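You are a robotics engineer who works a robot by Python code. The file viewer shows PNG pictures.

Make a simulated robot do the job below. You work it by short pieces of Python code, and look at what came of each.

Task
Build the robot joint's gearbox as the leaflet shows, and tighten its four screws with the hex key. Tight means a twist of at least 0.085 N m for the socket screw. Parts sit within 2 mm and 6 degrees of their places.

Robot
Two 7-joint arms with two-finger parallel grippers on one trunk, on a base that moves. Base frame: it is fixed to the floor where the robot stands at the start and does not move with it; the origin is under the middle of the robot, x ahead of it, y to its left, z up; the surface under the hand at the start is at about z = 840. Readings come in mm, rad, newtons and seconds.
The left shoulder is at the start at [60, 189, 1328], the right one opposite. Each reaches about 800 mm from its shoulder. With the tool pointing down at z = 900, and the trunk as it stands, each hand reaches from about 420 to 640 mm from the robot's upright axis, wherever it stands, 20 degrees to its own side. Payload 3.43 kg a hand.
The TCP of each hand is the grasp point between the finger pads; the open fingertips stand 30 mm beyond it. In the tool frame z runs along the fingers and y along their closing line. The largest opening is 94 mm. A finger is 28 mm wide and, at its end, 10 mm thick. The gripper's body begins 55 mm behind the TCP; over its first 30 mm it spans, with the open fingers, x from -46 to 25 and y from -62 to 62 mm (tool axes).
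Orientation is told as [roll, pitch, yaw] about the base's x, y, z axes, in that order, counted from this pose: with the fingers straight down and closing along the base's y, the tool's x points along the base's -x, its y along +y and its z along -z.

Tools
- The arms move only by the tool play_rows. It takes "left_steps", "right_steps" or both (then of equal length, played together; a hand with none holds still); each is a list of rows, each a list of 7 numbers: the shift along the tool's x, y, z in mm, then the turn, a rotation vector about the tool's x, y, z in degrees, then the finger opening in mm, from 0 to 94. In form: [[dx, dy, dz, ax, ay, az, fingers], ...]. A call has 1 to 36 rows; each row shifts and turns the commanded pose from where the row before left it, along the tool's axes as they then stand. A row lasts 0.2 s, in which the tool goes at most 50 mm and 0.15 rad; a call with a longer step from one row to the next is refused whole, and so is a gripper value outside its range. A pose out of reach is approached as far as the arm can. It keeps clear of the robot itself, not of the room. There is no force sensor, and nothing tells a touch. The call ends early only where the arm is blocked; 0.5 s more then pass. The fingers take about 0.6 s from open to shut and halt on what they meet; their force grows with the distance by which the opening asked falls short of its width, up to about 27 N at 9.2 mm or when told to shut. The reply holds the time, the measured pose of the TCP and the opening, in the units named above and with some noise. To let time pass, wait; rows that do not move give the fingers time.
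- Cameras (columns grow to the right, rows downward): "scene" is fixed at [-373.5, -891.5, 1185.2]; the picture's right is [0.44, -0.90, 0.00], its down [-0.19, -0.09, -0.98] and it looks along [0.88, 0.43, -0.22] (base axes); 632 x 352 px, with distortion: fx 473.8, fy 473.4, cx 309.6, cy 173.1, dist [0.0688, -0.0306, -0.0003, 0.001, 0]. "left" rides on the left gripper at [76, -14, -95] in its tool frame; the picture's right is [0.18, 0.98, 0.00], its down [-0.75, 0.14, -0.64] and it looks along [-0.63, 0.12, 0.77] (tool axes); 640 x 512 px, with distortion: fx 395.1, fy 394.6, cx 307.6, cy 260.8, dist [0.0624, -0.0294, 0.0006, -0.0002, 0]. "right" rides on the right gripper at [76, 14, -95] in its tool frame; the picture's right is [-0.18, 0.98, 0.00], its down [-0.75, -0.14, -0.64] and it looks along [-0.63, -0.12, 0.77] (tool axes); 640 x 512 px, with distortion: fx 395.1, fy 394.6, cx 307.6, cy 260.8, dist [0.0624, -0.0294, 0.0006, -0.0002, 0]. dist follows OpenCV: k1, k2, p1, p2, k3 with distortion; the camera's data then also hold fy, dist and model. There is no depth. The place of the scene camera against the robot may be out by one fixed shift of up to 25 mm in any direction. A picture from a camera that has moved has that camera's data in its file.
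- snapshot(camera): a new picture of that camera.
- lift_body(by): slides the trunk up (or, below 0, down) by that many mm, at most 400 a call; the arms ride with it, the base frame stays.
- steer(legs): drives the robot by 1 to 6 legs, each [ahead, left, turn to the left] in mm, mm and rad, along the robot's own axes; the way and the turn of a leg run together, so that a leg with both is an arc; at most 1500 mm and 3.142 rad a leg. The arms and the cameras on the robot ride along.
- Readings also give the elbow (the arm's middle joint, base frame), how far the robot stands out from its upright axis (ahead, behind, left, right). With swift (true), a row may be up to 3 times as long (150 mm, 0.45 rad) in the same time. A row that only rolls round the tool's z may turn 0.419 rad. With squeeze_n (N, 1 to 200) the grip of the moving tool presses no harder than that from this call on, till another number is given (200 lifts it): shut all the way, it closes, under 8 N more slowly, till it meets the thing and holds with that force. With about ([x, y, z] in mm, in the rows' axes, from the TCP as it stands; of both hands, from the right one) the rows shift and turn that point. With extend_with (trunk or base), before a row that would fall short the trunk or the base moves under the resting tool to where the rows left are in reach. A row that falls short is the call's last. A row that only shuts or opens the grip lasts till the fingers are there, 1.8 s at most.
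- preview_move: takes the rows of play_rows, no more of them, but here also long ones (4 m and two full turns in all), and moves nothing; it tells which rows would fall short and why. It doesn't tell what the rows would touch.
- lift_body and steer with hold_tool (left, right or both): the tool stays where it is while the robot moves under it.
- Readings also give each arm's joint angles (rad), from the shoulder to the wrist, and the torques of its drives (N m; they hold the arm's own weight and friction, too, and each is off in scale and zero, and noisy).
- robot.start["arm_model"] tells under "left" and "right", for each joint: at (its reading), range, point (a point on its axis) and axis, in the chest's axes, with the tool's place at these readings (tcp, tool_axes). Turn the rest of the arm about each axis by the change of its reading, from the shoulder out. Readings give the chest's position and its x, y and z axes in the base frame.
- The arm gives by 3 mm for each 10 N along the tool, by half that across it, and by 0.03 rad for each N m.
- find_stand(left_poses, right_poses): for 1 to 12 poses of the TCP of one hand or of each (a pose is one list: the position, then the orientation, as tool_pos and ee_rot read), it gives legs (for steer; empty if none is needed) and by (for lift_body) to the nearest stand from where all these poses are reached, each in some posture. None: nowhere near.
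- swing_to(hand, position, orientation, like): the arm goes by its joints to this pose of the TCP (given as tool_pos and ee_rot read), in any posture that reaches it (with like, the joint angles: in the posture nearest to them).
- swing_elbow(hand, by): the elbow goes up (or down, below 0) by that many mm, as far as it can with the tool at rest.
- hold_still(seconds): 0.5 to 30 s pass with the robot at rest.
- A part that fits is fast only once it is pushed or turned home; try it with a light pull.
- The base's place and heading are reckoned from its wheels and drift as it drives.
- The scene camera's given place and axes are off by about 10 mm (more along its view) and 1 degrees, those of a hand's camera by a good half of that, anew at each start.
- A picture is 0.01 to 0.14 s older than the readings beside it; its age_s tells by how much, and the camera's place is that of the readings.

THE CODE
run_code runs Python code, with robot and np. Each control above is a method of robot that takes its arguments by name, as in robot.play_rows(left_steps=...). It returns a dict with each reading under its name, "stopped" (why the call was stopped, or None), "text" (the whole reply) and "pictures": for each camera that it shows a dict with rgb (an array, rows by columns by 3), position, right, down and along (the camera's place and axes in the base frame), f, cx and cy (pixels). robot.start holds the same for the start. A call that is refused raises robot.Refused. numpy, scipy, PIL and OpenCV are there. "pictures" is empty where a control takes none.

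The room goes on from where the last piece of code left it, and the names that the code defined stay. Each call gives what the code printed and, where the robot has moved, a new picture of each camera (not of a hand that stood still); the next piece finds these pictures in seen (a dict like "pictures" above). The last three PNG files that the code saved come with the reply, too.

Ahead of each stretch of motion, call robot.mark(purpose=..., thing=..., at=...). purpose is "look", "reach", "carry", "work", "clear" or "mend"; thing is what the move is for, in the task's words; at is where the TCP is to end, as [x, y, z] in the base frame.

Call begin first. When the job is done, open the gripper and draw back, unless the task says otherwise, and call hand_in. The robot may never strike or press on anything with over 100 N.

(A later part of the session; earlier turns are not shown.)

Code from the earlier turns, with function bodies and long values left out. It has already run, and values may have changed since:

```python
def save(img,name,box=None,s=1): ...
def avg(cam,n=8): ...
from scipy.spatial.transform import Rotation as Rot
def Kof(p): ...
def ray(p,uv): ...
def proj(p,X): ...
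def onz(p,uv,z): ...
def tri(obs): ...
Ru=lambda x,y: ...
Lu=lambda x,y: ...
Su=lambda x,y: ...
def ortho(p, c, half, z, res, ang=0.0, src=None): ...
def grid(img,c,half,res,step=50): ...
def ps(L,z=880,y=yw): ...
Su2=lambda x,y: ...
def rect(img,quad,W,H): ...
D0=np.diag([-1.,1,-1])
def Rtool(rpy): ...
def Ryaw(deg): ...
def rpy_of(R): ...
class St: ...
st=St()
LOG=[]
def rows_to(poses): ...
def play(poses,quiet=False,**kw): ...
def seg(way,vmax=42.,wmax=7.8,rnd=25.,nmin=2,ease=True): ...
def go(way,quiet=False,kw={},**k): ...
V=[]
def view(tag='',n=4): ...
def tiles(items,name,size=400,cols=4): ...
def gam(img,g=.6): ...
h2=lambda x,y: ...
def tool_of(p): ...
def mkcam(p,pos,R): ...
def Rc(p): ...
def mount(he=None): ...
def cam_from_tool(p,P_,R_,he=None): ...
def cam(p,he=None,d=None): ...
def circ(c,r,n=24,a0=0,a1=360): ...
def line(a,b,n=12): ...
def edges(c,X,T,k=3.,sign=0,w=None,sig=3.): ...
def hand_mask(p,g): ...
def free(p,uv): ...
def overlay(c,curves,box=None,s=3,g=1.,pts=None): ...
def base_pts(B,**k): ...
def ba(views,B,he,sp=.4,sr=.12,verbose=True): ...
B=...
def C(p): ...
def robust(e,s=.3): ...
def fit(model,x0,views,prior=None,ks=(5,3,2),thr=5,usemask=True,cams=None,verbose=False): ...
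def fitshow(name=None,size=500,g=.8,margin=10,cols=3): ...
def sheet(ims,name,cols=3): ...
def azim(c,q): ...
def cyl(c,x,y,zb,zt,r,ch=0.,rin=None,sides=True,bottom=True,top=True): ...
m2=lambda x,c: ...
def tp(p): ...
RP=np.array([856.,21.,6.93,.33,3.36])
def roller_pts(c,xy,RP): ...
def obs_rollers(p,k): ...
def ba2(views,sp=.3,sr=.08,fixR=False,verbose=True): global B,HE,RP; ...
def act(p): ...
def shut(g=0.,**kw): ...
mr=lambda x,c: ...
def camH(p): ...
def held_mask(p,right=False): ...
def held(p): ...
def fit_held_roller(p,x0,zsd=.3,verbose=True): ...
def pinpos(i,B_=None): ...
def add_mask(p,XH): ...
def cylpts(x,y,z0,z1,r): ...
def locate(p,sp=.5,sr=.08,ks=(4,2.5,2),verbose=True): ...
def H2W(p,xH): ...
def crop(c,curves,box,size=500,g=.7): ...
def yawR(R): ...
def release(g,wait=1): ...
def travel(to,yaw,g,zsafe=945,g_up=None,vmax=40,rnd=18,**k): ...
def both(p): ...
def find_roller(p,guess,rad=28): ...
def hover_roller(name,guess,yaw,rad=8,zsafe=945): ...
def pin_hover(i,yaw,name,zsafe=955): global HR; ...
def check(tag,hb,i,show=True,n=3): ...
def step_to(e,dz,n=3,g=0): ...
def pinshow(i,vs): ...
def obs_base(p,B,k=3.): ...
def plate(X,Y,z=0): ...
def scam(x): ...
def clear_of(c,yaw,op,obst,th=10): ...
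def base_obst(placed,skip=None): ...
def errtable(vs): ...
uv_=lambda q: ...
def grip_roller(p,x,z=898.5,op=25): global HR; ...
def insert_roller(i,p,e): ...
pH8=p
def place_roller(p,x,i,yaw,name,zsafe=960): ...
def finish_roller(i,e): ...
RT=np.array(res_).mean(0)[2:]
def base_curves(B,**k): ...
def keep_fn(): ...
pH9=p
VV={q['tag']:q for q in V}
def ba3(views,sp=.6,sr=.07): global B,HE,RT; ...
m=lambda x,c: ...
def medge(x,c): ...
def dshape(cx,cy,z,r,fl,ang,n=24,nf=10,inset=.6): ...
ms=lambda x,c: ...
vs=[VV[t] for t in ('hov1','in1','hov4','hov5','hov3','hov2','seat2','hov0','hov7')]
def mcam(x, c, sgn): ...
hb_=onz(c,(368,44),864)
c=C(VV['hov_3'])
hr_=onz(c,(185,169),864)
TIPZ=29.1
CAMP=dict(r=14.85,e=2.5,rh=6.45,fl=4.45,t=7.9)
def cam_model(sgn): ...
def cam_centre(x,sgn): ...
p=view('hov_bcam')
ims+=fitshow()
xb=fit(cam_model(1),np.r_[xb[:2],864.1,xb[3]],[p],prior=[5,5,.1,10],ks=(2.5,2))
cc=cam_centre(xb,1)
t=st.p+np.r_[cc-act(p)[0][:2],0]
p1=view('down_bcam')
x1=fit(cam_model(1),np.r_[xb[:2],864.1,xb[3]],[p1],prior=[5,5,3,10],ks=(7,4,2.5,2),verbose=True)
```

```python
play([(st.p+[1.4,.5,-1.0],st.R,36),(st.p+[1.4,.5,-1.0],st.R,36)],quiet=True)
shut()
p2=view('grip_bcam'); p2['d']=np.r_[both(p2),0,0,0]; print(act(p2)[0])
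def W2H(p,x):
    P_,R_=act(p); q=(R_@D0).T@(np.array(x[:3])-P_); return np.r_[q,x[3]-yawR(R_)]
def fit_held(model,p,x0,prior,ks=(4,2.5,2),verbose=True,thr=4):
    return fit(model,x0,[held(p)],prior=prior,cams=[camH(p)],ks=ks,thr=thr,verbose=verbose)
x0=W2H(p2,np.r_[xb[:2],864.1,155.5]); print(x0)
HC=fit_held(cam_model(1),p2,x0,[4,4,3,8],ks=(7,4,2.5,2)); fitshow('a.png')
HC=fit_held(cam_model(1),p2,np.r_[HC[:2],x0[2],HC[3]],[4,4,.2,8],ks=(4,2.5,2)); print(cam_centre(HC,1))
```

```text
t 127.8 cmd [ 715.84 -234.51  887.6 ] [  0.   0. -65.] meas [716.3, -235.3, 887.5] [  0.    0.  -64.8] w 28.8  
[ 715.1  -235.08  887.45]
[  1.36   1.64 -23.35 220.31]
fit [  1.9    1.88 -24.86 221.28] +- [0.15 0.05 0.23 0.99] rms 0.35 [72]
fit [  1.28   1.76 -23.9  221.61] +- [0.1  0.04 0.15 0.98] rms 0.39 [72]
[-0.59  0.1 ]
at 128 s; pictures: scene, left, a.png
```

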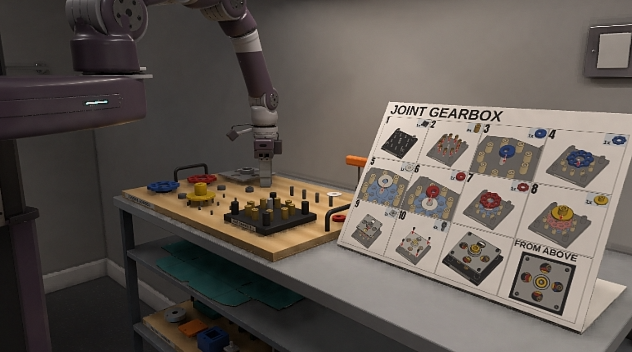

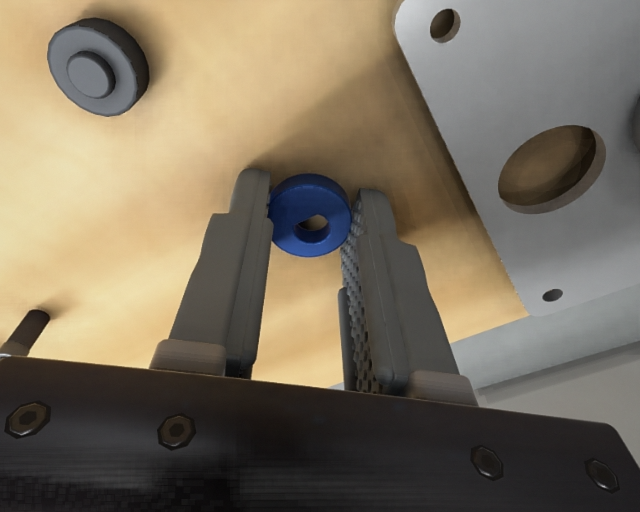

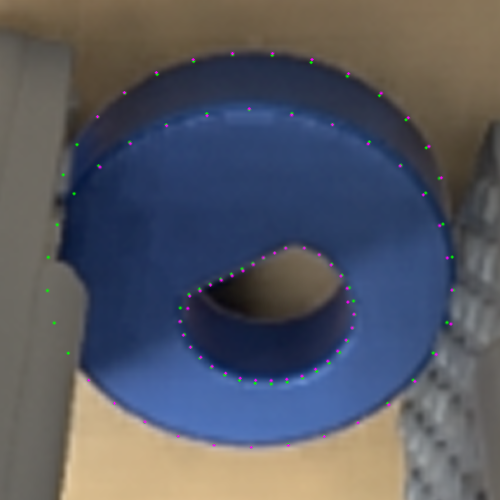

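```python
SHAFT=np.array([B[0],B[1],906.1]); FLAT=B[3]
def wrap(a): return (a+180)%360-180
def look_base(tag,maskpts,n=3,**k):
    p=view(tag,n); add_mask(p,maskpts); p['d']=np.r_[both(p),0,0,0]; locate(p,sp=.8,ks=(5,3,2),verbose=False,**k); return p
def check_cam(tag,sgn,zsd=.02):
    global HC
    cH=cam_centre(HC,sgn); p=look_base(tag,cylpts(cH[0],cH[1],HC[2]-8,HC[2],15.5))
    h=fit_held(cam_model(sgn),p,HC,[3,3,zsd,5],verbose=False)
    e=H2W(p,[h[0],h[1],h[2]-7.9])-SHAFT; ea=wrap(yawR(act(p)[1])+h[3]-FLAT)
    print(tag,'n',len(p['ob'][0]),'cmd err',act(p)[0]-st.p,np.degrees(rpy_of(act(p)[1]))[:2],'held',h,'rms %.2f'%fit.rms,'bottom-shaft',e,'ang %.1f'%ea,'tq',st.r['left_joint torques'][1])
    return p,h,e,ea
def shaft_curves(): return [np.vstack([a[0] for a in dshape(B[0],B[1],906.1,4.7,2.8,FLAT)]),np.vstack([a[0] for a in dshape(B[0],B[1],904.3,5.9,3.9,FLAT)])]
def cam_hover(sgn,name,yaw=None,zsafe=957):
    yaw=wrap(FLAT-HC[3]) if yaw is None else yaw; R=Ryaw(yaw); off=R@D0@np.r_[HC[:2],0]; zh=SHAFT[2]+6+7.9-HC[2]
    robot.mark(purpose='carry',thing=name+' onto the shaft',at=[SHAFT[0]-off[0],SHAFT[1]-off[1],zh-38])
    travel(np.r_[SHAFT[:2]-off[:2],zh],yaw,0,zsafe,vmax=35)
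    return check_cam('hov',sgn)
p,h,e,ea=cam_hover(1,'blue eccentric')
sheet([crop(C(p),shaft_curves(),(250,150,375,275),700),crop(C(p),[],(250,150,375,275),700)],'a.png')
```

```text
t 131.6 cmd [ 451.58 -405.94  943.9 ] [ 0.    0.   28.45] meas [452.6, -407.2, 941.9] [ 0.23 -0.34 28.25] w 28.7  
hov n 319 cmd err [ 0.19 -0.45 -1.9 ] [ 0.21 -0.22] held [  0.97   1.68 -23.9  218.83] rms 0.48 bottom-shaft [ 0.03 -0.51  4.11] ang -3.1 tq -10.38
at 132 s; pictures: scene, left, a.png
```

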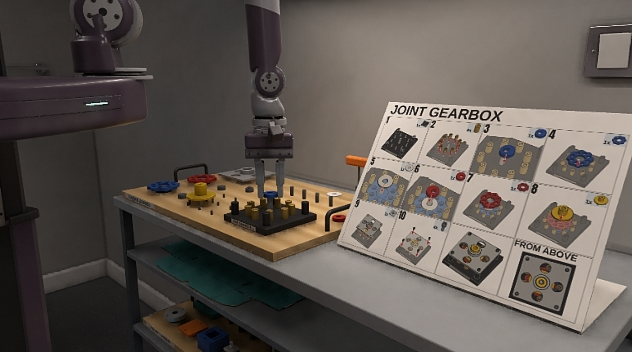

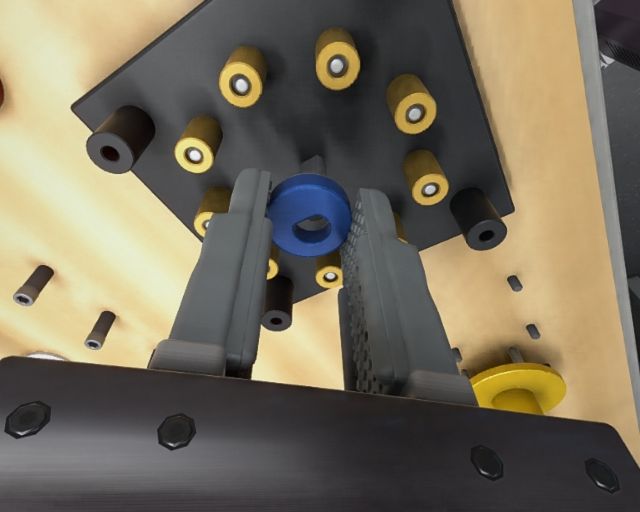

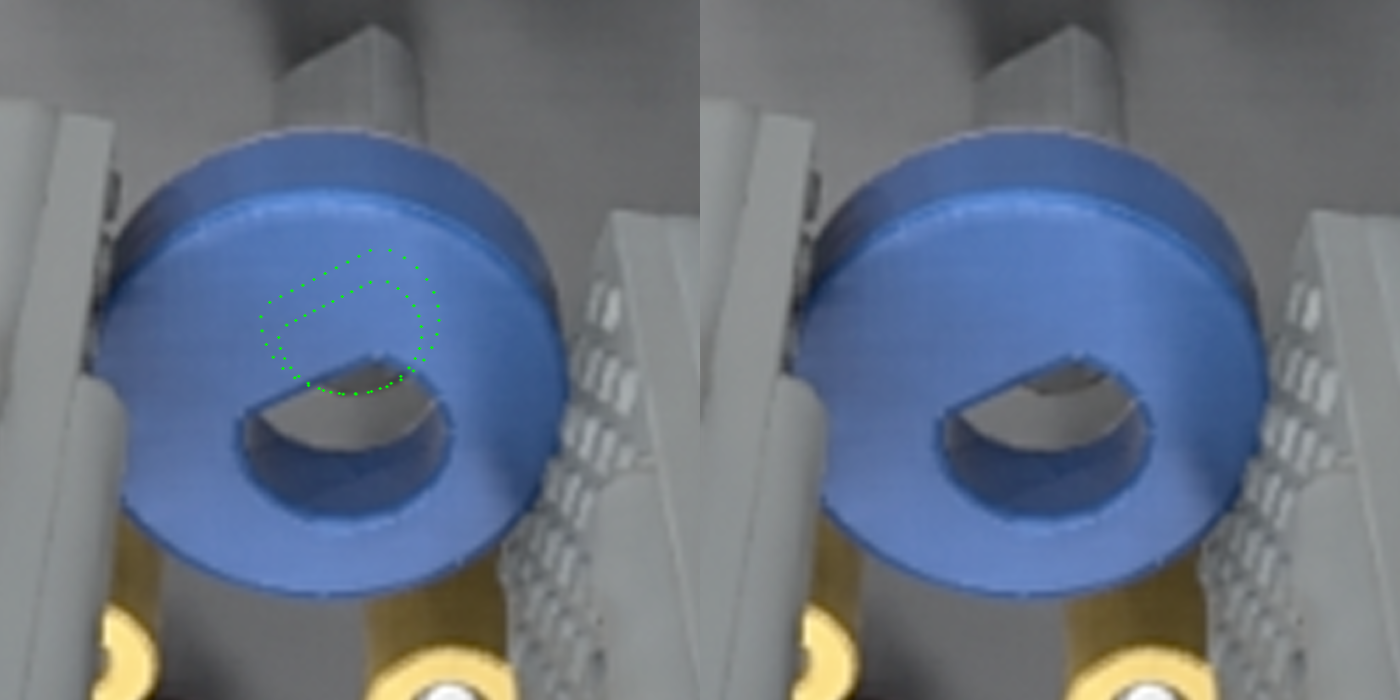

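```python
def step2(e,dz,da=0,n=3,about=None):
    """lower by dz while taking out the side error e and turning by da about the hand point 'about'"""
    p0,R0=st.p.copy(),st.R.copy(); a=np.zeros(3) if about is None else R0@D0@np.r_[about[:2],0]; ps=[]
    for j in range(1,n+1):
        f=min(1,j/max(1,n-1)); Rz=Rot.from_euler('z',da*f,degrees=True).as_matrix()
        ps.append((p0+a-Rz@a-np.r_[np.array(e[:2])*f,dz*j/n],Rz@R0,st.g))
    return play(ps,quiet=True)
HC=np.r_[(HC[:2]+h[:2])/2,HC[2],HC[3]]
step2(e*.7,e[2]+1.0,1.6,about=HC)
p,h,e,ea=check_cam('cam_touch',1); ims=[crop(C(p),shaft_curves(),(250,150,375,275),600)]
if np.hypot(*e[:2])<1.1:
    step2(e*.7,4.5,0,2); p,h,e,ea=check_cam('cam_in',1); ims.append(crop(C(p),shaft_curves(),(250,150,375,275),600))
sheet(ims,'a.png')
```

```text
cam_touch n 315 cmd err [ 0.22 -0.73 -2.32] [-0.09 -0.18] held [  1.12   1.71 -23.9  216.16] rms 0.43 bottom-shaft [ 0.21 -0.49 -1.43] ang -4.0 tq -9.85
cam_in n 313 cmd err [ 0.15 -0.18 -0.63] [-0.28 -0.23] held [  1.13   1.73 -23.9  216.86] rms 0.43 bottom-shaft [ 0.06  0.35 -4.24] ang -3.3 tq -9.21
at 134 s; pictures: scene, left, a.png
```

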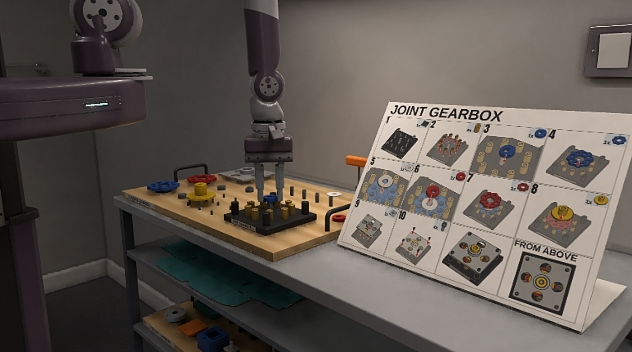

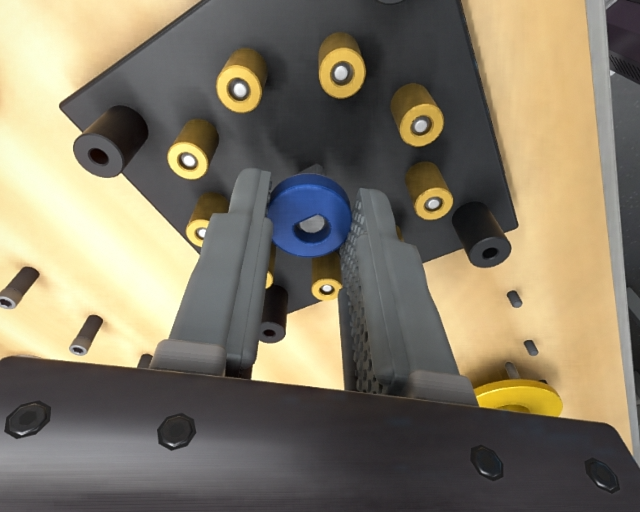

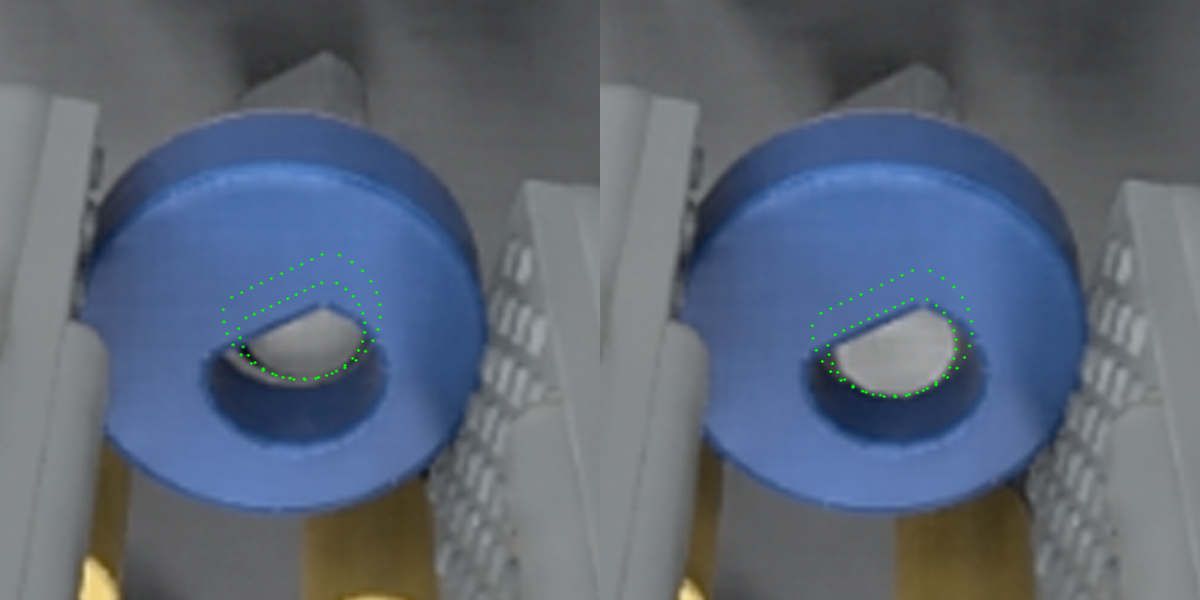

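```python
def slide(dz,e=np.zeros(2),n=6):
    q0=st.p.copy(); w=np.array([.6]+[1]*(n-3)+[.7,.35]); fs=np.cumsum(w)/w.sum()
    return play([(q0-np.r_[np.array(e[:2])*min(1,2*f),dz*f],st.R,st.g) for f in fs],quiet=True)
slide(e[2]+34.9+1.0,e*.5)
p,h,e,ea=check_cam('cam_seat',1); fit_held(cam_model(1),p,HC,[3,3,3,5])
sheet([crop(C(p),shaft_curves()+[circ(plate(2.5,0,.6+8),15,40)[0]],(250,150,375,295-20),600),crop(C(p),[],(230,150,395,315),600)],'a.png')
```

```text
cam_seat n 279 cmd err [-0.03 -0.36  1.31] [-0.05 -0.12] held [  1.1    1.9  -23.9  222.19] rms 0.39 bottom-shaft [ -0.38   0.21 -33.96] ang 2.0 tq -6.9
fit [  1.72   2.08 -24.95 220.92] +- [0.2  0.07 0.34 1.07] rms 0.39 [57]
at 135 s; pictures: scene, left, a.png
```

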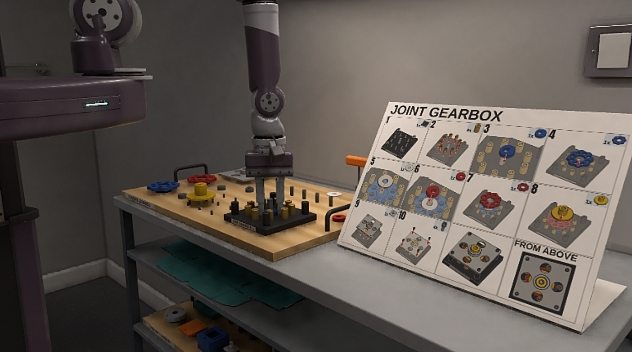

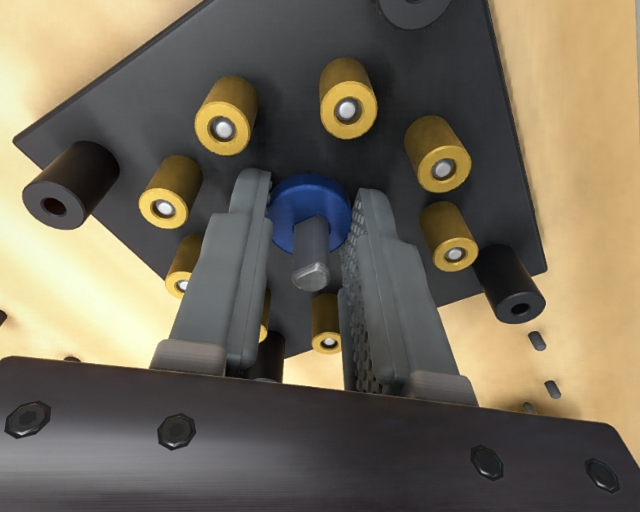

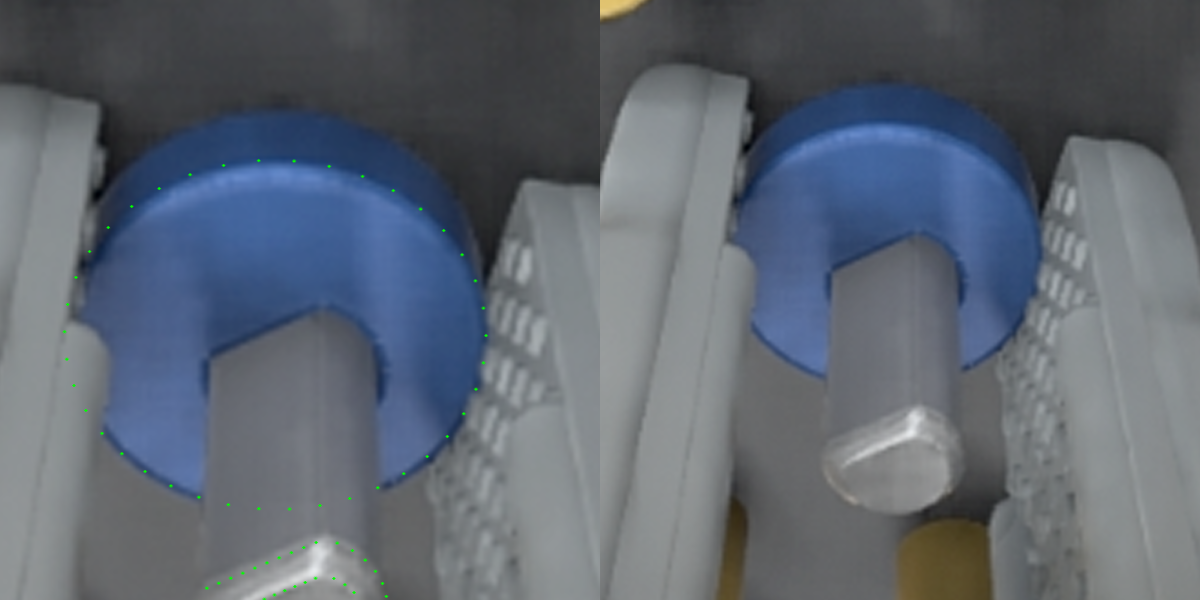

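```python
def cyclo(cx,cy,z,ang,off=7.3,R=45.9,e=2.5,n=128):
    t=np.linspace(0,2*np.pi,n,endpoint=False)
    P_=np.c_[R*np.cos(t)-e*np.cos(9*t),R*np.sin(t)-e*np.sin(9*t)]; T=np.c_[-R*np.sin(t)+9*e*np.sin(9*t),R*np.cos(t)-9*e*np.cos(9*t)]
    T/=np.linalg.norm(T,axis=1,keepdims=True); P_=P_-off*np.c_[T[:,1],-T[:,0]]
    a=np.radians(ang); M=np.array([[np.cos(a),-np.sin(a)],[np.sin(a),np.cos(a)]])
    return np.c_[P_@M.T+[cx,cy],np.full(n,z)],np.c_[T@M.T,np.zeros(n)]
def disc_full(x,c,ph):
    # cx,cy,z top,direction of a hole, offset, e, hole circle R, hole r, bore r ; ph: valley direction - hole direction
    o=[cyclo(x[0],x[1],x[2],x[3]+ph,x[4],e=x[5]),circ(x[:3],x[8],40)]
    for k in range(8):
        a=np.radians(x[3]+45*k); o.append(circ((x[0]+x[6]*np.cos(a),x[1]+x[6]*np.sin(a),x[2]),x[7],14))
    return o
for q in (pH8,pH9): q['d']=np.r_[both(q),0,0,0]; q.pop('mask',None)
c=C(pH8); zc=874.; cen=onz(c,(472,199),zc); hl=onz(c,(473,140),zc); print(cen,hl,np.linalg.norm(hl-cen),np.degrees(np.arctan2(*(hl-cen)[1::-1])))
print(tri([(C(pH8),(472,199)),(C(pH9),(461,240))]))
a0=np.degrees(np.arctan2(*(hl-cen)[1::-1]))
xd=fit(lambda x,c:disc_full(x,c,0),[cen[0],cen[1],zc,a0,7.3,2.5,26,5.7,15.3],[pH8],prior=[9,9,.01,9,2,1,3,2,2],ks=(8,5,3,2),verbose=True); ims=fitshow(size=700)
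xd2=fit(lambda x,c:disc_full(x,c,0),xd,[pH9],prior=[9,9,.01,9,2,1,3,2,2],ks=(8,5,3,2),verbose=True); ims+=fitshow(size=700); sheet(ims,'a.png')
```

```text
[552.69 -20.79 874.  ] [529.68 -31.86 874.  ] 25.533116477415838 -154.31498875317246
(array([554.28, -19.1 , 871.59]), [array([0.3, 0.9]), array([-0.7, -0.5])])
fit [ 554.13  -20.74  874.   -155.11    7.66    2.45   26.39    6.07   15.26] +- [0.02 0.02 0.01 0.05 0.02 0.03 0.03 0.02 0.03] rms 0.11 [211]
fit [ 553.4   -19.66  874.   -155.2     7.44    2.46   26.56    6.08   15.35] +- [0.03 0.03 0.01 0.06 0.03 0.03 0.04 0.02 0.05] rms 0.11 [161]
at 135 s; pictures: a.png
```

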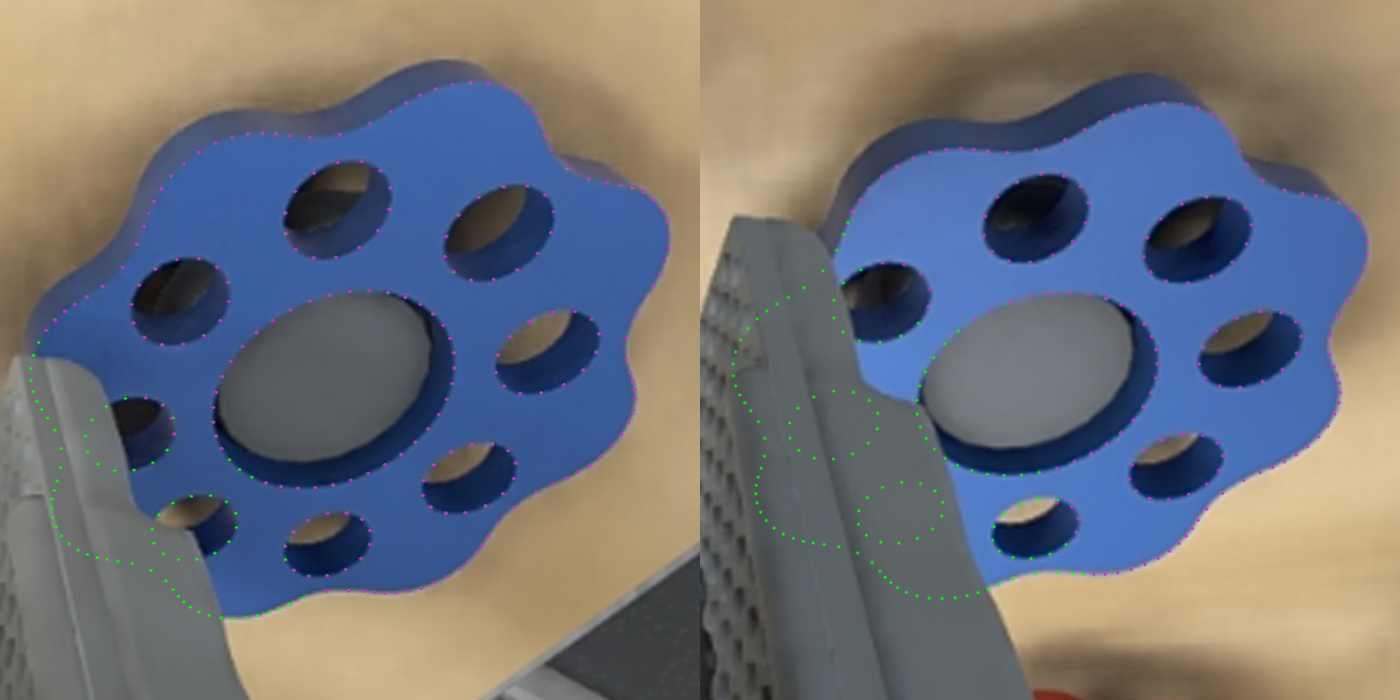

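```python
robot.mark(purpose='clear',thing='blue eccentric',at=[st.p[0],st.p[1],950])
release(37)
robot.mark(purpose='reach',thing='blue disc',at=[553.8,-20.2,898])
travel([553.8,-20.2,922],-20.2,92,958)
p=view('hov_bdisc'); p['d']=np.r_[both(p),0,0,0]; pD1=p
xd3=fit(lambda x,c:disc_full(x,c,0),xd,[p],prior=[9,9,.01,9,2,1,3,2,2],ks=(8,5,3,2),verbose=True); fitshow('a.png',800)
print(act(p)[0],st.r['left_joint angles'])
```

```text
t 139.7 cmd [553.8 -20.2 922. ] [  0.    0.  -20.2] meas [555.3, -19.1, 920.8] [ -0.11   0.06 -19.88] w 90.5  
fit [ 553.45  -19.93  874.   -155.26    7.67    2.47   26.39    6.07   15.26] +- [0.02 0.01 0.01 0.04 0.02 0.02 0.02 0.02 0.03] rms 0.11 [280]
[554.36 -18.88 921.48] [2.135, 0.428, 1.108, 1.353, 0.007, 0.257, -0.901]
at 140 s; pictures: scene, left, a.png
```

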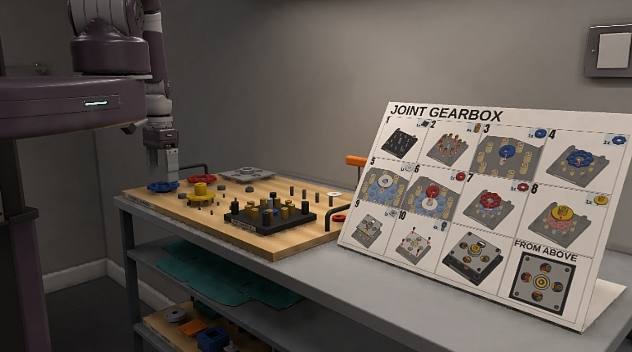

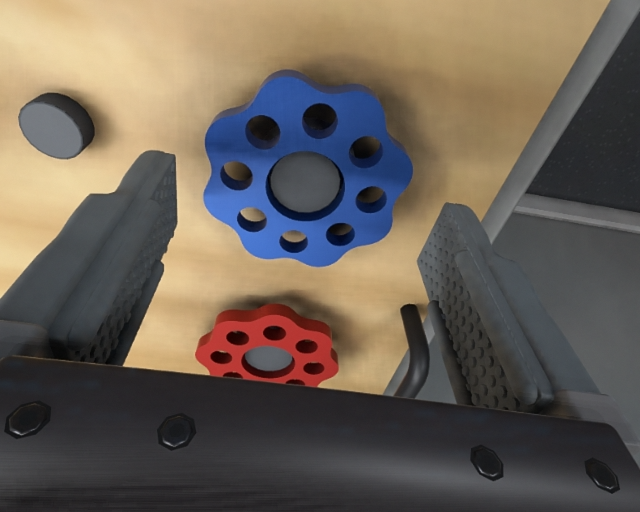

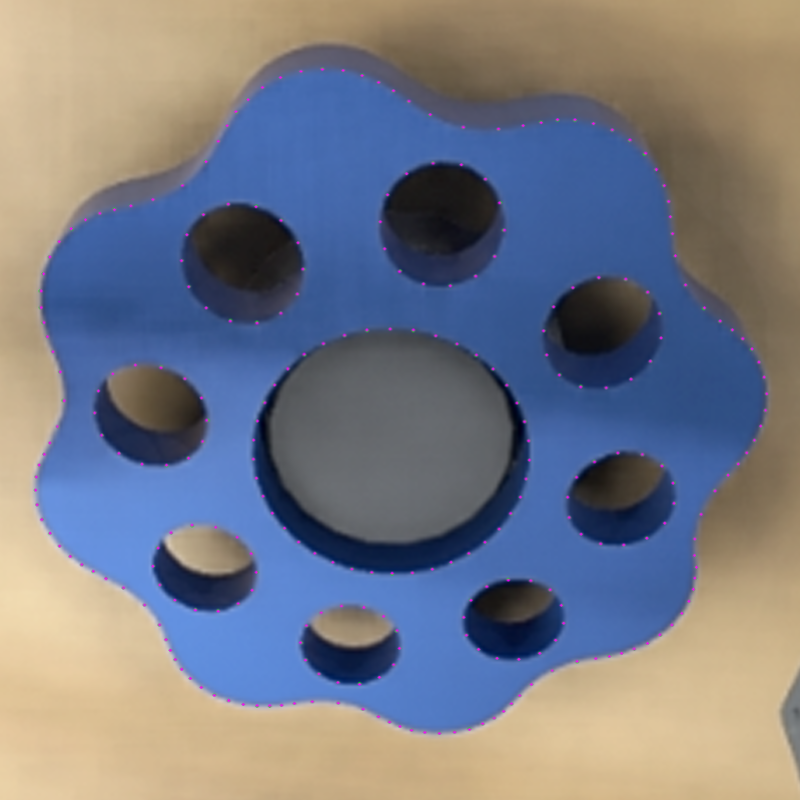

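```python
mp=lambda x,c:cyl(c,x[0],x[1],x[2],x[3],x[4],sides=False)
ims=[]
q=onz(C(p),(51,128),864); fit(mp,[q[0],q[1],856.2,864,11],[p],prior=[5,5,.01,5,3],ks=(6,4,2),verbose=True); ims+=fitshow()
VV={q['tag']:q for q in V}
q=onz(C(VV['down_bcam']),(103,74),864); fit(mp,[q[0],q[1],856.2,864,11],[VV['down_bcam']],prior=[5,5,.01,5,3],ks=(6,4,2),verbose=True); ims+=fitshow()
def dbot(x,c):
    X,T=cyclo(xd3[0],xd3[1],x[0],xd3[3],xd3[4],e=xd3[5]); a=azim(c,xd3[:2]); ang=wrap(np.degrees(np.arctan2(X[:,1]-xd3[1],X[:,0]-xd3[0]))-a); k=np.abs(ang)<40
    return [(X[k],T[k])]
fit(dbot,[866],[p],ks=(4,2),verbose=True); ims+=fitshow(); sheet(ims,'a.png')
```

```text
fit [ 520.98 -108.48  856.2   866.63   10.55] +- [0.05 0.08 0.01 0.13 0.04] rms 0.30 [44]
fit [ 644.1  -227.54  856.2   866.36   10.53] +- [0.03 0.06 0.01 0.14 0.03] rms 0.37 [46]
fit [866.13] +- [0.12] rms 0.30 [28]
at 140 s; pictures: a.png
```

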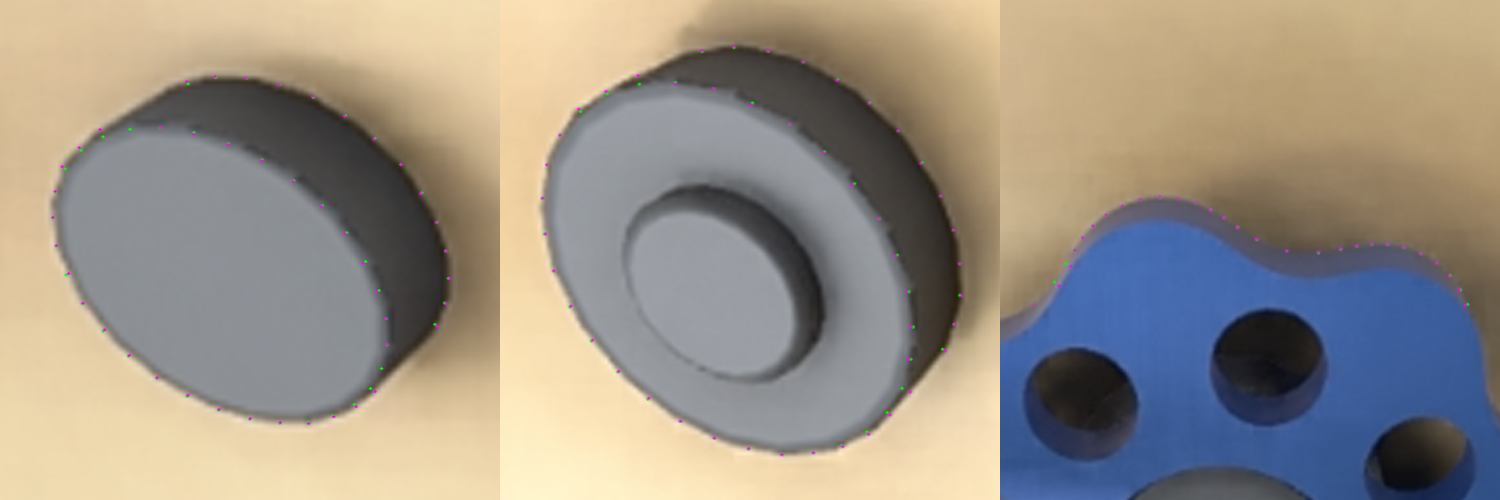

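```python
DS=[7.6,2.47,26.43,6.08,15.28]
def disc_model(ph): return lambda x,c:disc_full(list(x[:4])+DS,c,ph)
xd=fit(disc_model(0),xd3[:4],[p],prior=[9,9,9,9],ks=(3,2),verbose=True)
def disc_down(p,xd,ph,depth=4.2,op=86):
    P_,R_=act(p); t=st.p+np.r_[xd[:2],xd[2]-depth+TIPZ]-P_
    go([(t,st.R,op)],vmax=12)
    p1=view('down_disc'); p1['d']=np.r_[both(p1),0,0,0]
    x1=fit(disc_model(ph),xd,[p1],prior=[9,9,9,9],ks=(8,5,3,2),verbose=True)
    h=W2H(p1,x1); print('in hand',h,'depth',TIPZ+h[2],act(p1)[0]); return p1,x1,h
p1,x1,h=disc_down(p,xd,0); fitshow('a.png',700)
```

```text
fit [ 553.59  -19.96  873.76 -155.26] +- [0.03 0.01 0.05 0.04] rms 0.11 [280]
t 140.8 cmd [553.02 -21.28 899.18] [  0.    0.  -20.2] meas [553.7, -21.4, 897.8] [ -0.23   0.06 -19.88] w 86.5  
fit [ 553.87  -19.78  873.66 -155.21] +- [0.03 0.01 0.04 0.04] rms 0.15 [266]
in hand [   0.78    1.63  -24.3  -135.17] depth 4.803295000922894 [552.59 -20.98 897.96]
at 141 s; pictures: scene, left, a.png
```

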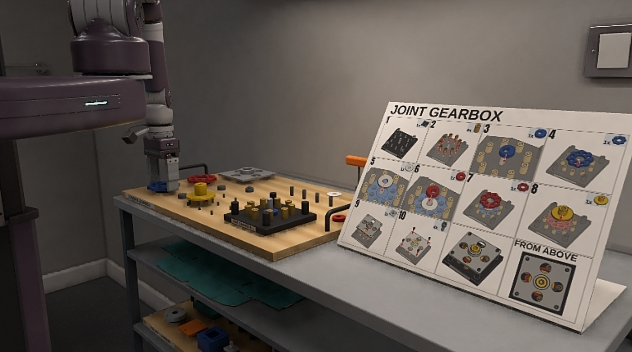

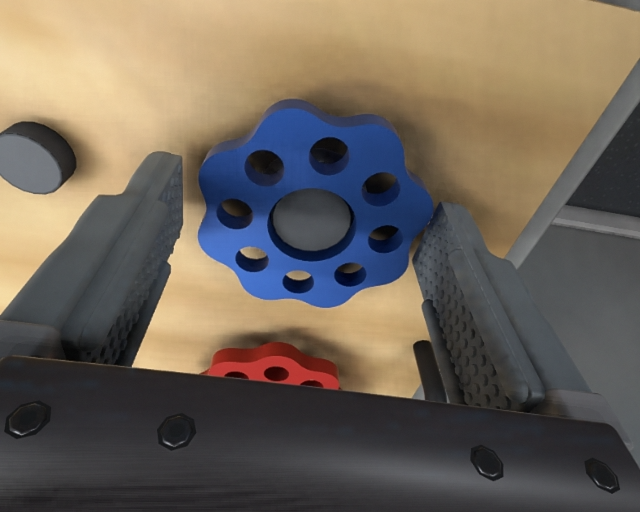

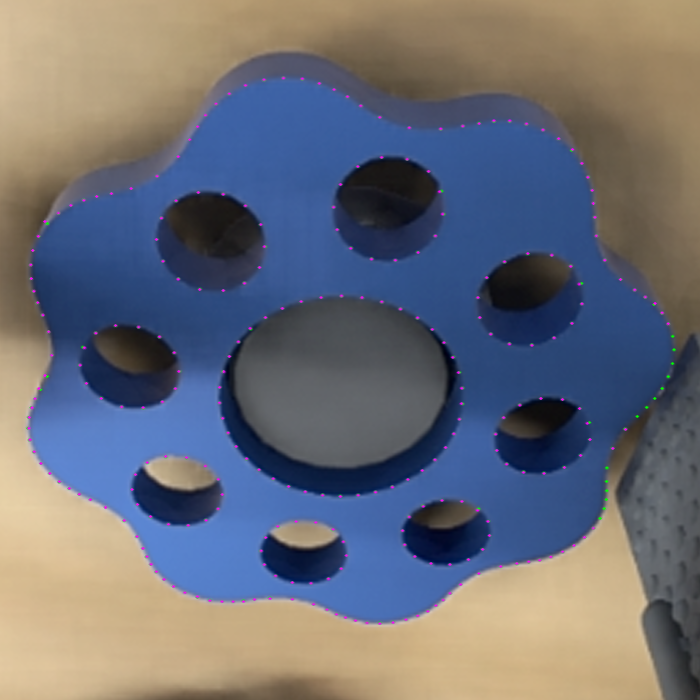

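```python
FC=np.array([-.85,.15])
def centre_and_shut(h,depth,op,gain=.75):
    d=st.R@D0@np.r_[(h[:2]-FC)*gain,(TIPZ+h[2]-depth)*gain]
    play([(st.p+d,st.R,op),(st.p+d,st.R,op)],quiet=True); shut()
centre_and_shut(h,4.2,82)
p2=view('grip_disc'); p2['d']=np.r_[both(p2),0,0,0]
HD=fit_held(disc_model(0),p2,np.r_[FC,h[2]-.5,h[3]],[5,5,5,5],ks=(6,4,2.5,2)); fitshow('a.png',700); print('depth',TIPZ+HD[2])
```

```text
t 142.4 cmd [554.56 -20.66 899.63] [  0.    0.  -20.2] meas [554.9, -22.1, 898.3] [ -0.06  -0.23 -20.  ] w 76.7  
fit [  -0.99    0.28  -24.24 -135.09] +- [0.03 0.01 0.04 0.04] rms 0.20 [262]
depth 4.859530743334069
at 142 s; pictures: scene, left, a.png
```

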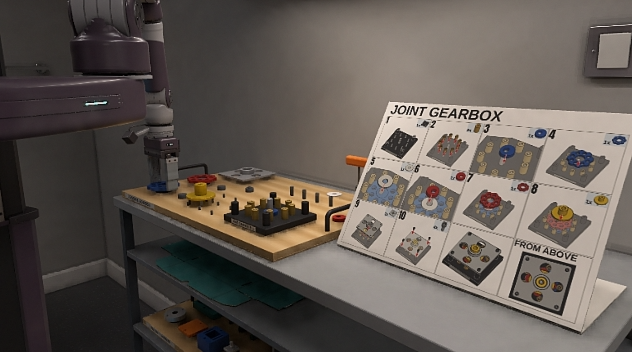

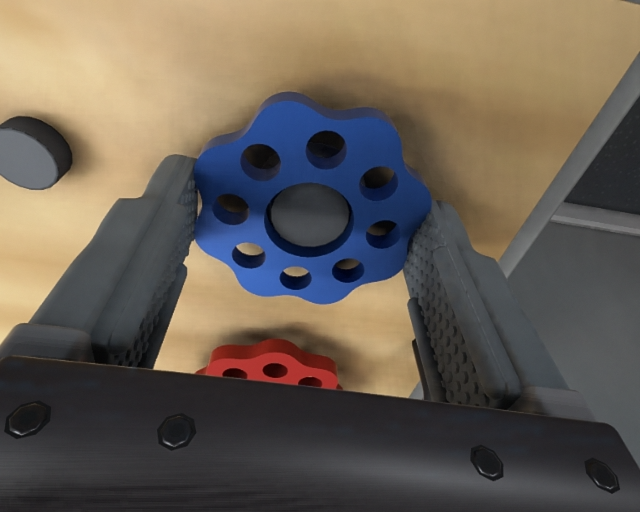

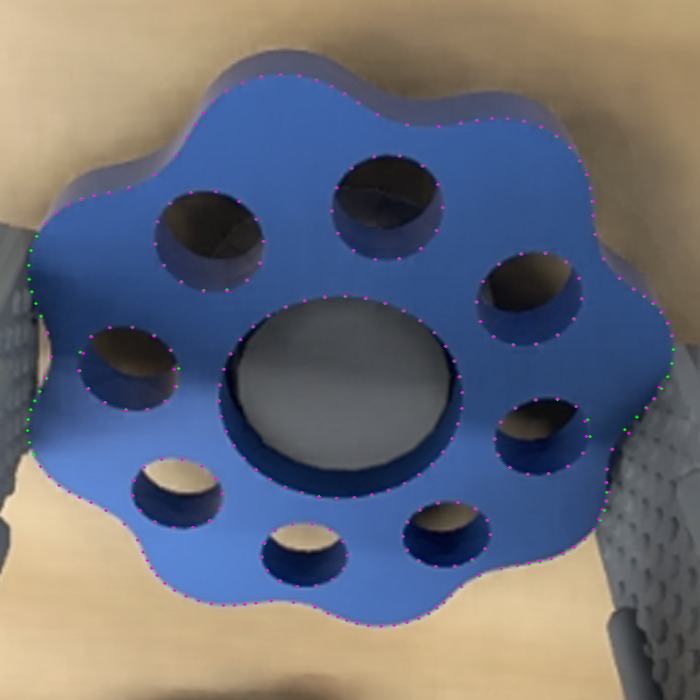

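```python
ZR=B[2]+B[5]+RT[0]
def tilt_model(model):
    def m(x,c):
        R=Rot.from_rotvec([x[4],x[5],0],degrees=True).as_matrix(); o=np.array(x[:3])
        return [((X-o)@R.T+o,T@R.T) for X,T in model(x[:4],c)]
    return m
def disc_pts(h,ph=0): 
    X=cyclo(h[0],h[1],h[2],h[3]+ph,7.6)[0]; return np.vstack([X,X-[0,0,8]])
def check_disc(tag,ph,ecc):
    p=look_base(tag,disc_pts(HD,ph))
    h=fit_held(tilt_model(disc_model(ph)),p,np.r_[HD,0,0],[3,3,3,3,3,3],verbose=False,ks=(3,2,1.5))
    e=H2W(p,[h[0],h[1],h[2]-8])-np.r_[plate(ecc,0)[:2],ZR]; ea=(yawR(act(p)[1])+h[3]-B[3]+22.5)%45-22.5
    print(tag,'n',len(p['ob'][0]),'cmd err',act(p)[0]-st.p,np.degrees(rpy_of(act(p)[1]))[:2],'held',h,'rms %.2f'%fit.rms,'\n   bottom-ring',e,'ang %.2f'%ea,'tq',st.r['left_joint torques'][1])
    return p,h,e,ea
def disc_hover(name,ph,ecc,yaw,zsafe=957):
    ea=(yaw+HD[3]-B[3]+22.5)%45-22.5; yaw-=ea; R=Ryaw(yaw); off=R@D0@np.r_[HD[:2],0]; t=plate(ecc,0)[:2]-off[:2]; zh=ZR+6+8-HD[2]
    robot.mark(purpose='carry',thing=name+' into the ring of rollers',at=[t[0],t[1],zh-9])
    travel(np.r_[t,zh],yaw,0,zsafe,vmax=32)
    return check_disc('hovd',ph,ecc)
p,h,e,ea=disc_hover('blue disc',0,2.5,-20)
save(overlay(C(p),[base_pts(B)[0]],(60,0,600,400),2.4,.7,p['ob'][1]),'a.png')
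```

```text
t 146.3 cmd [ 451.85 -406.74  931.41] [  0.     0.   -19.84] meas [450.2, -408.1, 929.4] [  0.06  -0.23 -20.  ] w 76.7  
hovd n 210 cmd err [-1.24 -0.82 -1.59] [-0.11 -0.21] held [  -1.      0.26  -23.99 -135.12   -0.16    0.22] rms 0.20 
   bottom-ring [-1.16 -0.93  4.65] ang -0.28 tq -9.01
at 146 s; pictures: scene, left, a.png
```

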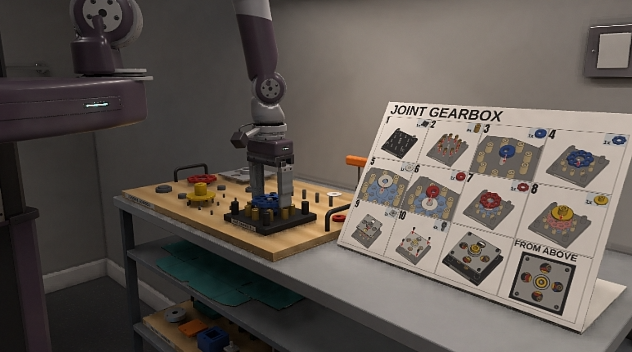

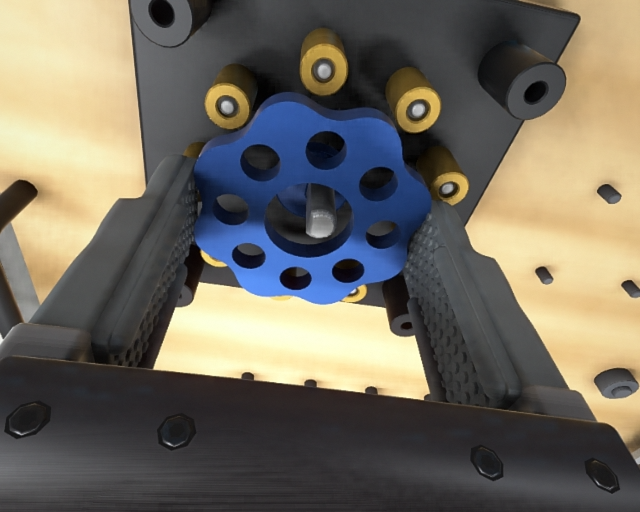

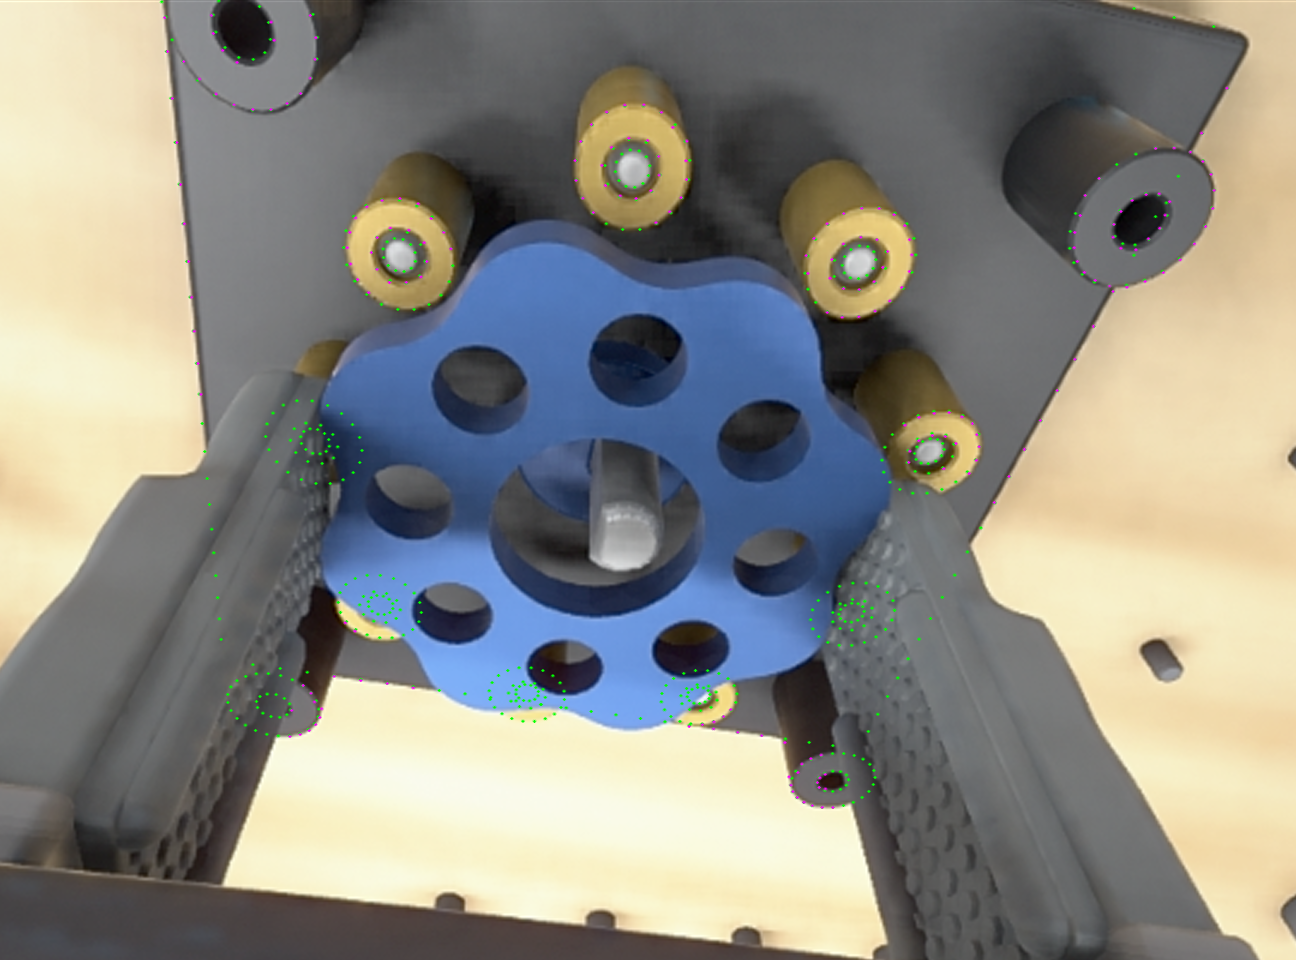

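```python
step2(e*.65,e[2]-1.6,-ea*.7,about=HD)
p,h,e,ea=check_disc('neard',0,2.5)
if np.hypot(*e[:2])>.8:
    step2(e*.65,max(0,e[2]-1.2),0,2); p,h,e,ea=check_disc('neard',0,2.5)
if np.hypot(*e[:2])<.8:
    step2(e*.8,e[2]+2.4,0,3); p,h,e,ea=check_disc('ind',0,2.5)
save(p['rgb'],'a.png',(160,30,480,330),4)
```

```text
neard n 209 cmd err [-0.99 -0.27 -1.51] [-0.07 -0.21] held [  -0.99    0.26  -23.99 -135.12   -0.2     0.14] rms 0.23 
   bottom-ring [-0.15  0.24  1.69] ang 0.16 tq -9.18
ind n 212 cmd err [-0.95  0.2   1.76] [-0.15 -0.08] held [  -0.99    0.26  -24.   -135.12   -0.16    0.14] rms 0.22 
   bottom-ring [-0.07  0.5   0.87] ang 0.22 tq -6.89
at 149 s; pictures: scene, left, a.png
```

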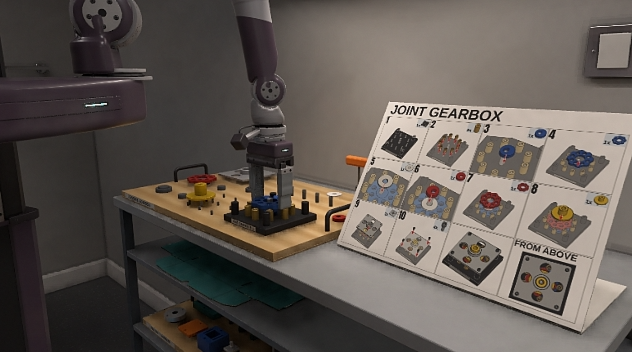

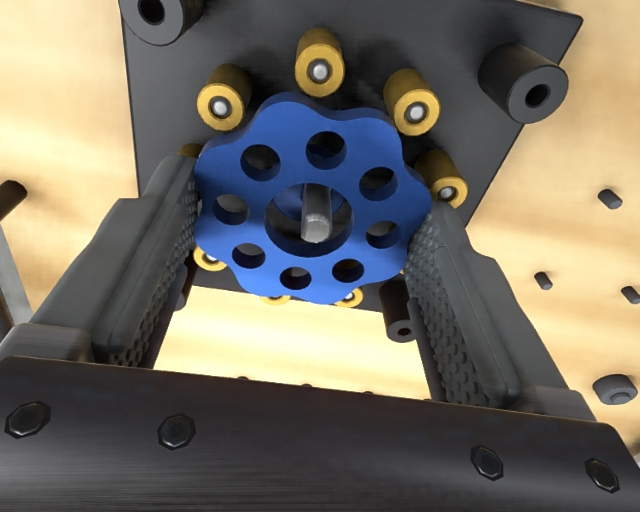

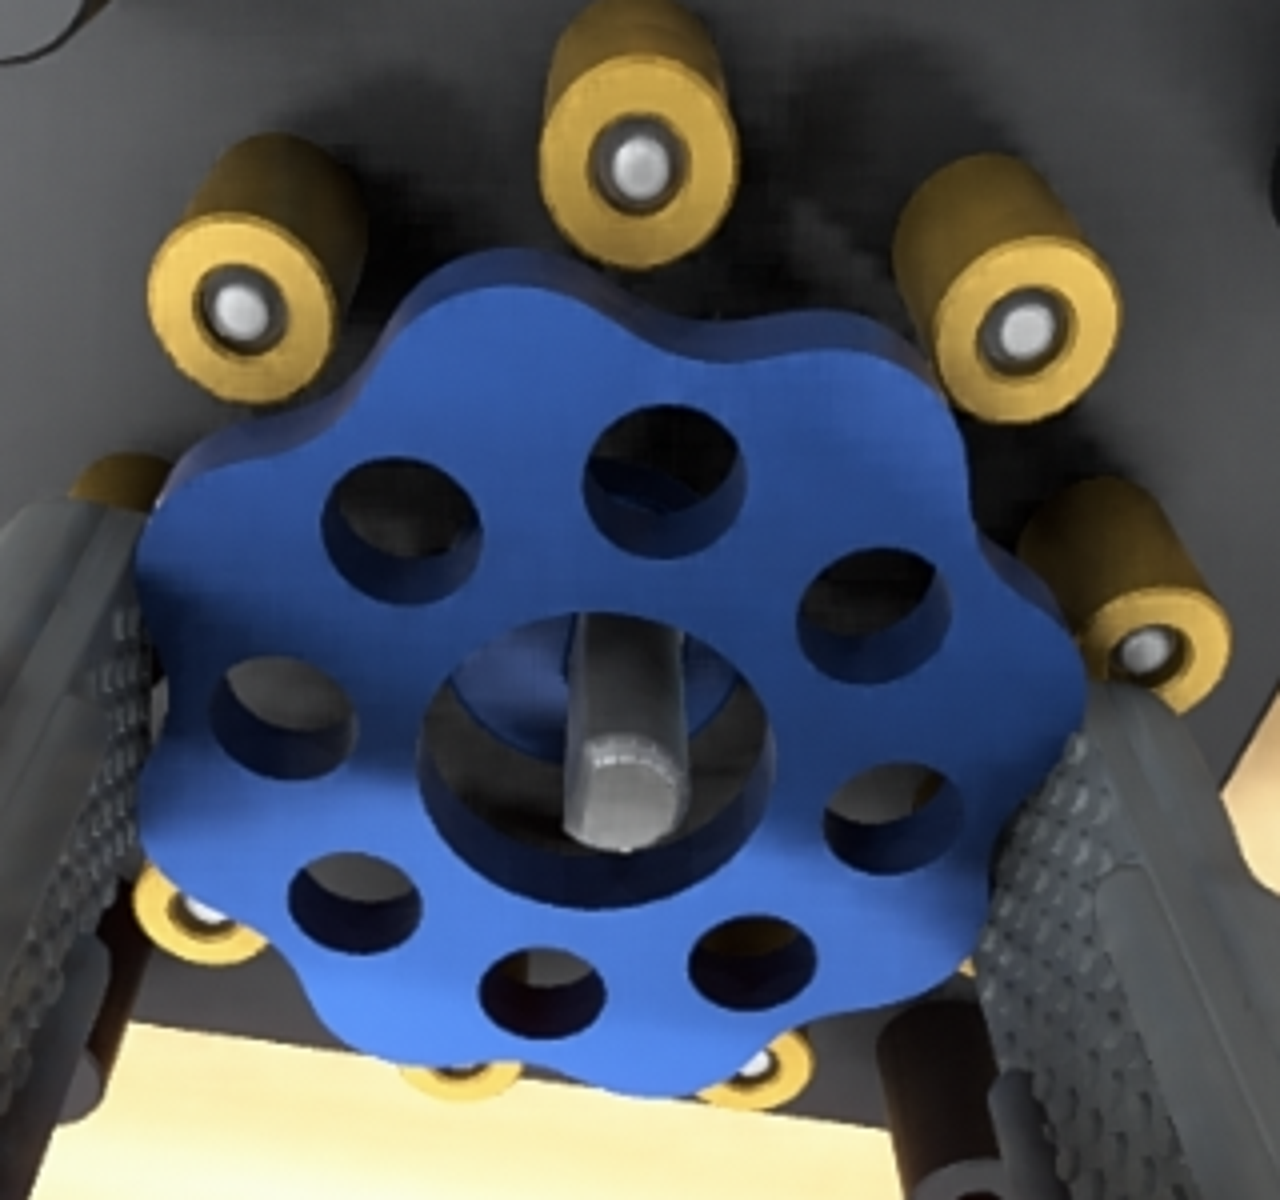

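```python
d=st.R@D0@np.array([-.25,-.75,0])
play([(st.p+[0,0,1.8]+d*.3,st.R,0),(st.p+[0,0,1.8]+d,st.R,0),(st.p+[0,0,.6]+d,st.R,0)],quiet=True)
p,h,e,ea=check_disc('ind2',0,2.5)
save(p['rgb'],'a.png',(160,30,480,330),3.5)
```

```text
ind2 n 210 cmd err [-0.53  0.78  1.18] [-0.14 -0.13] held [  -0.98    0.27  -24.01 -135.12   -0.17    0.13] rms 0.22 
   bottom-ring [-0.1   0.46  0.88] ang 0.23 tq -6.58
at 149 s; pictures: scene, a.png
```

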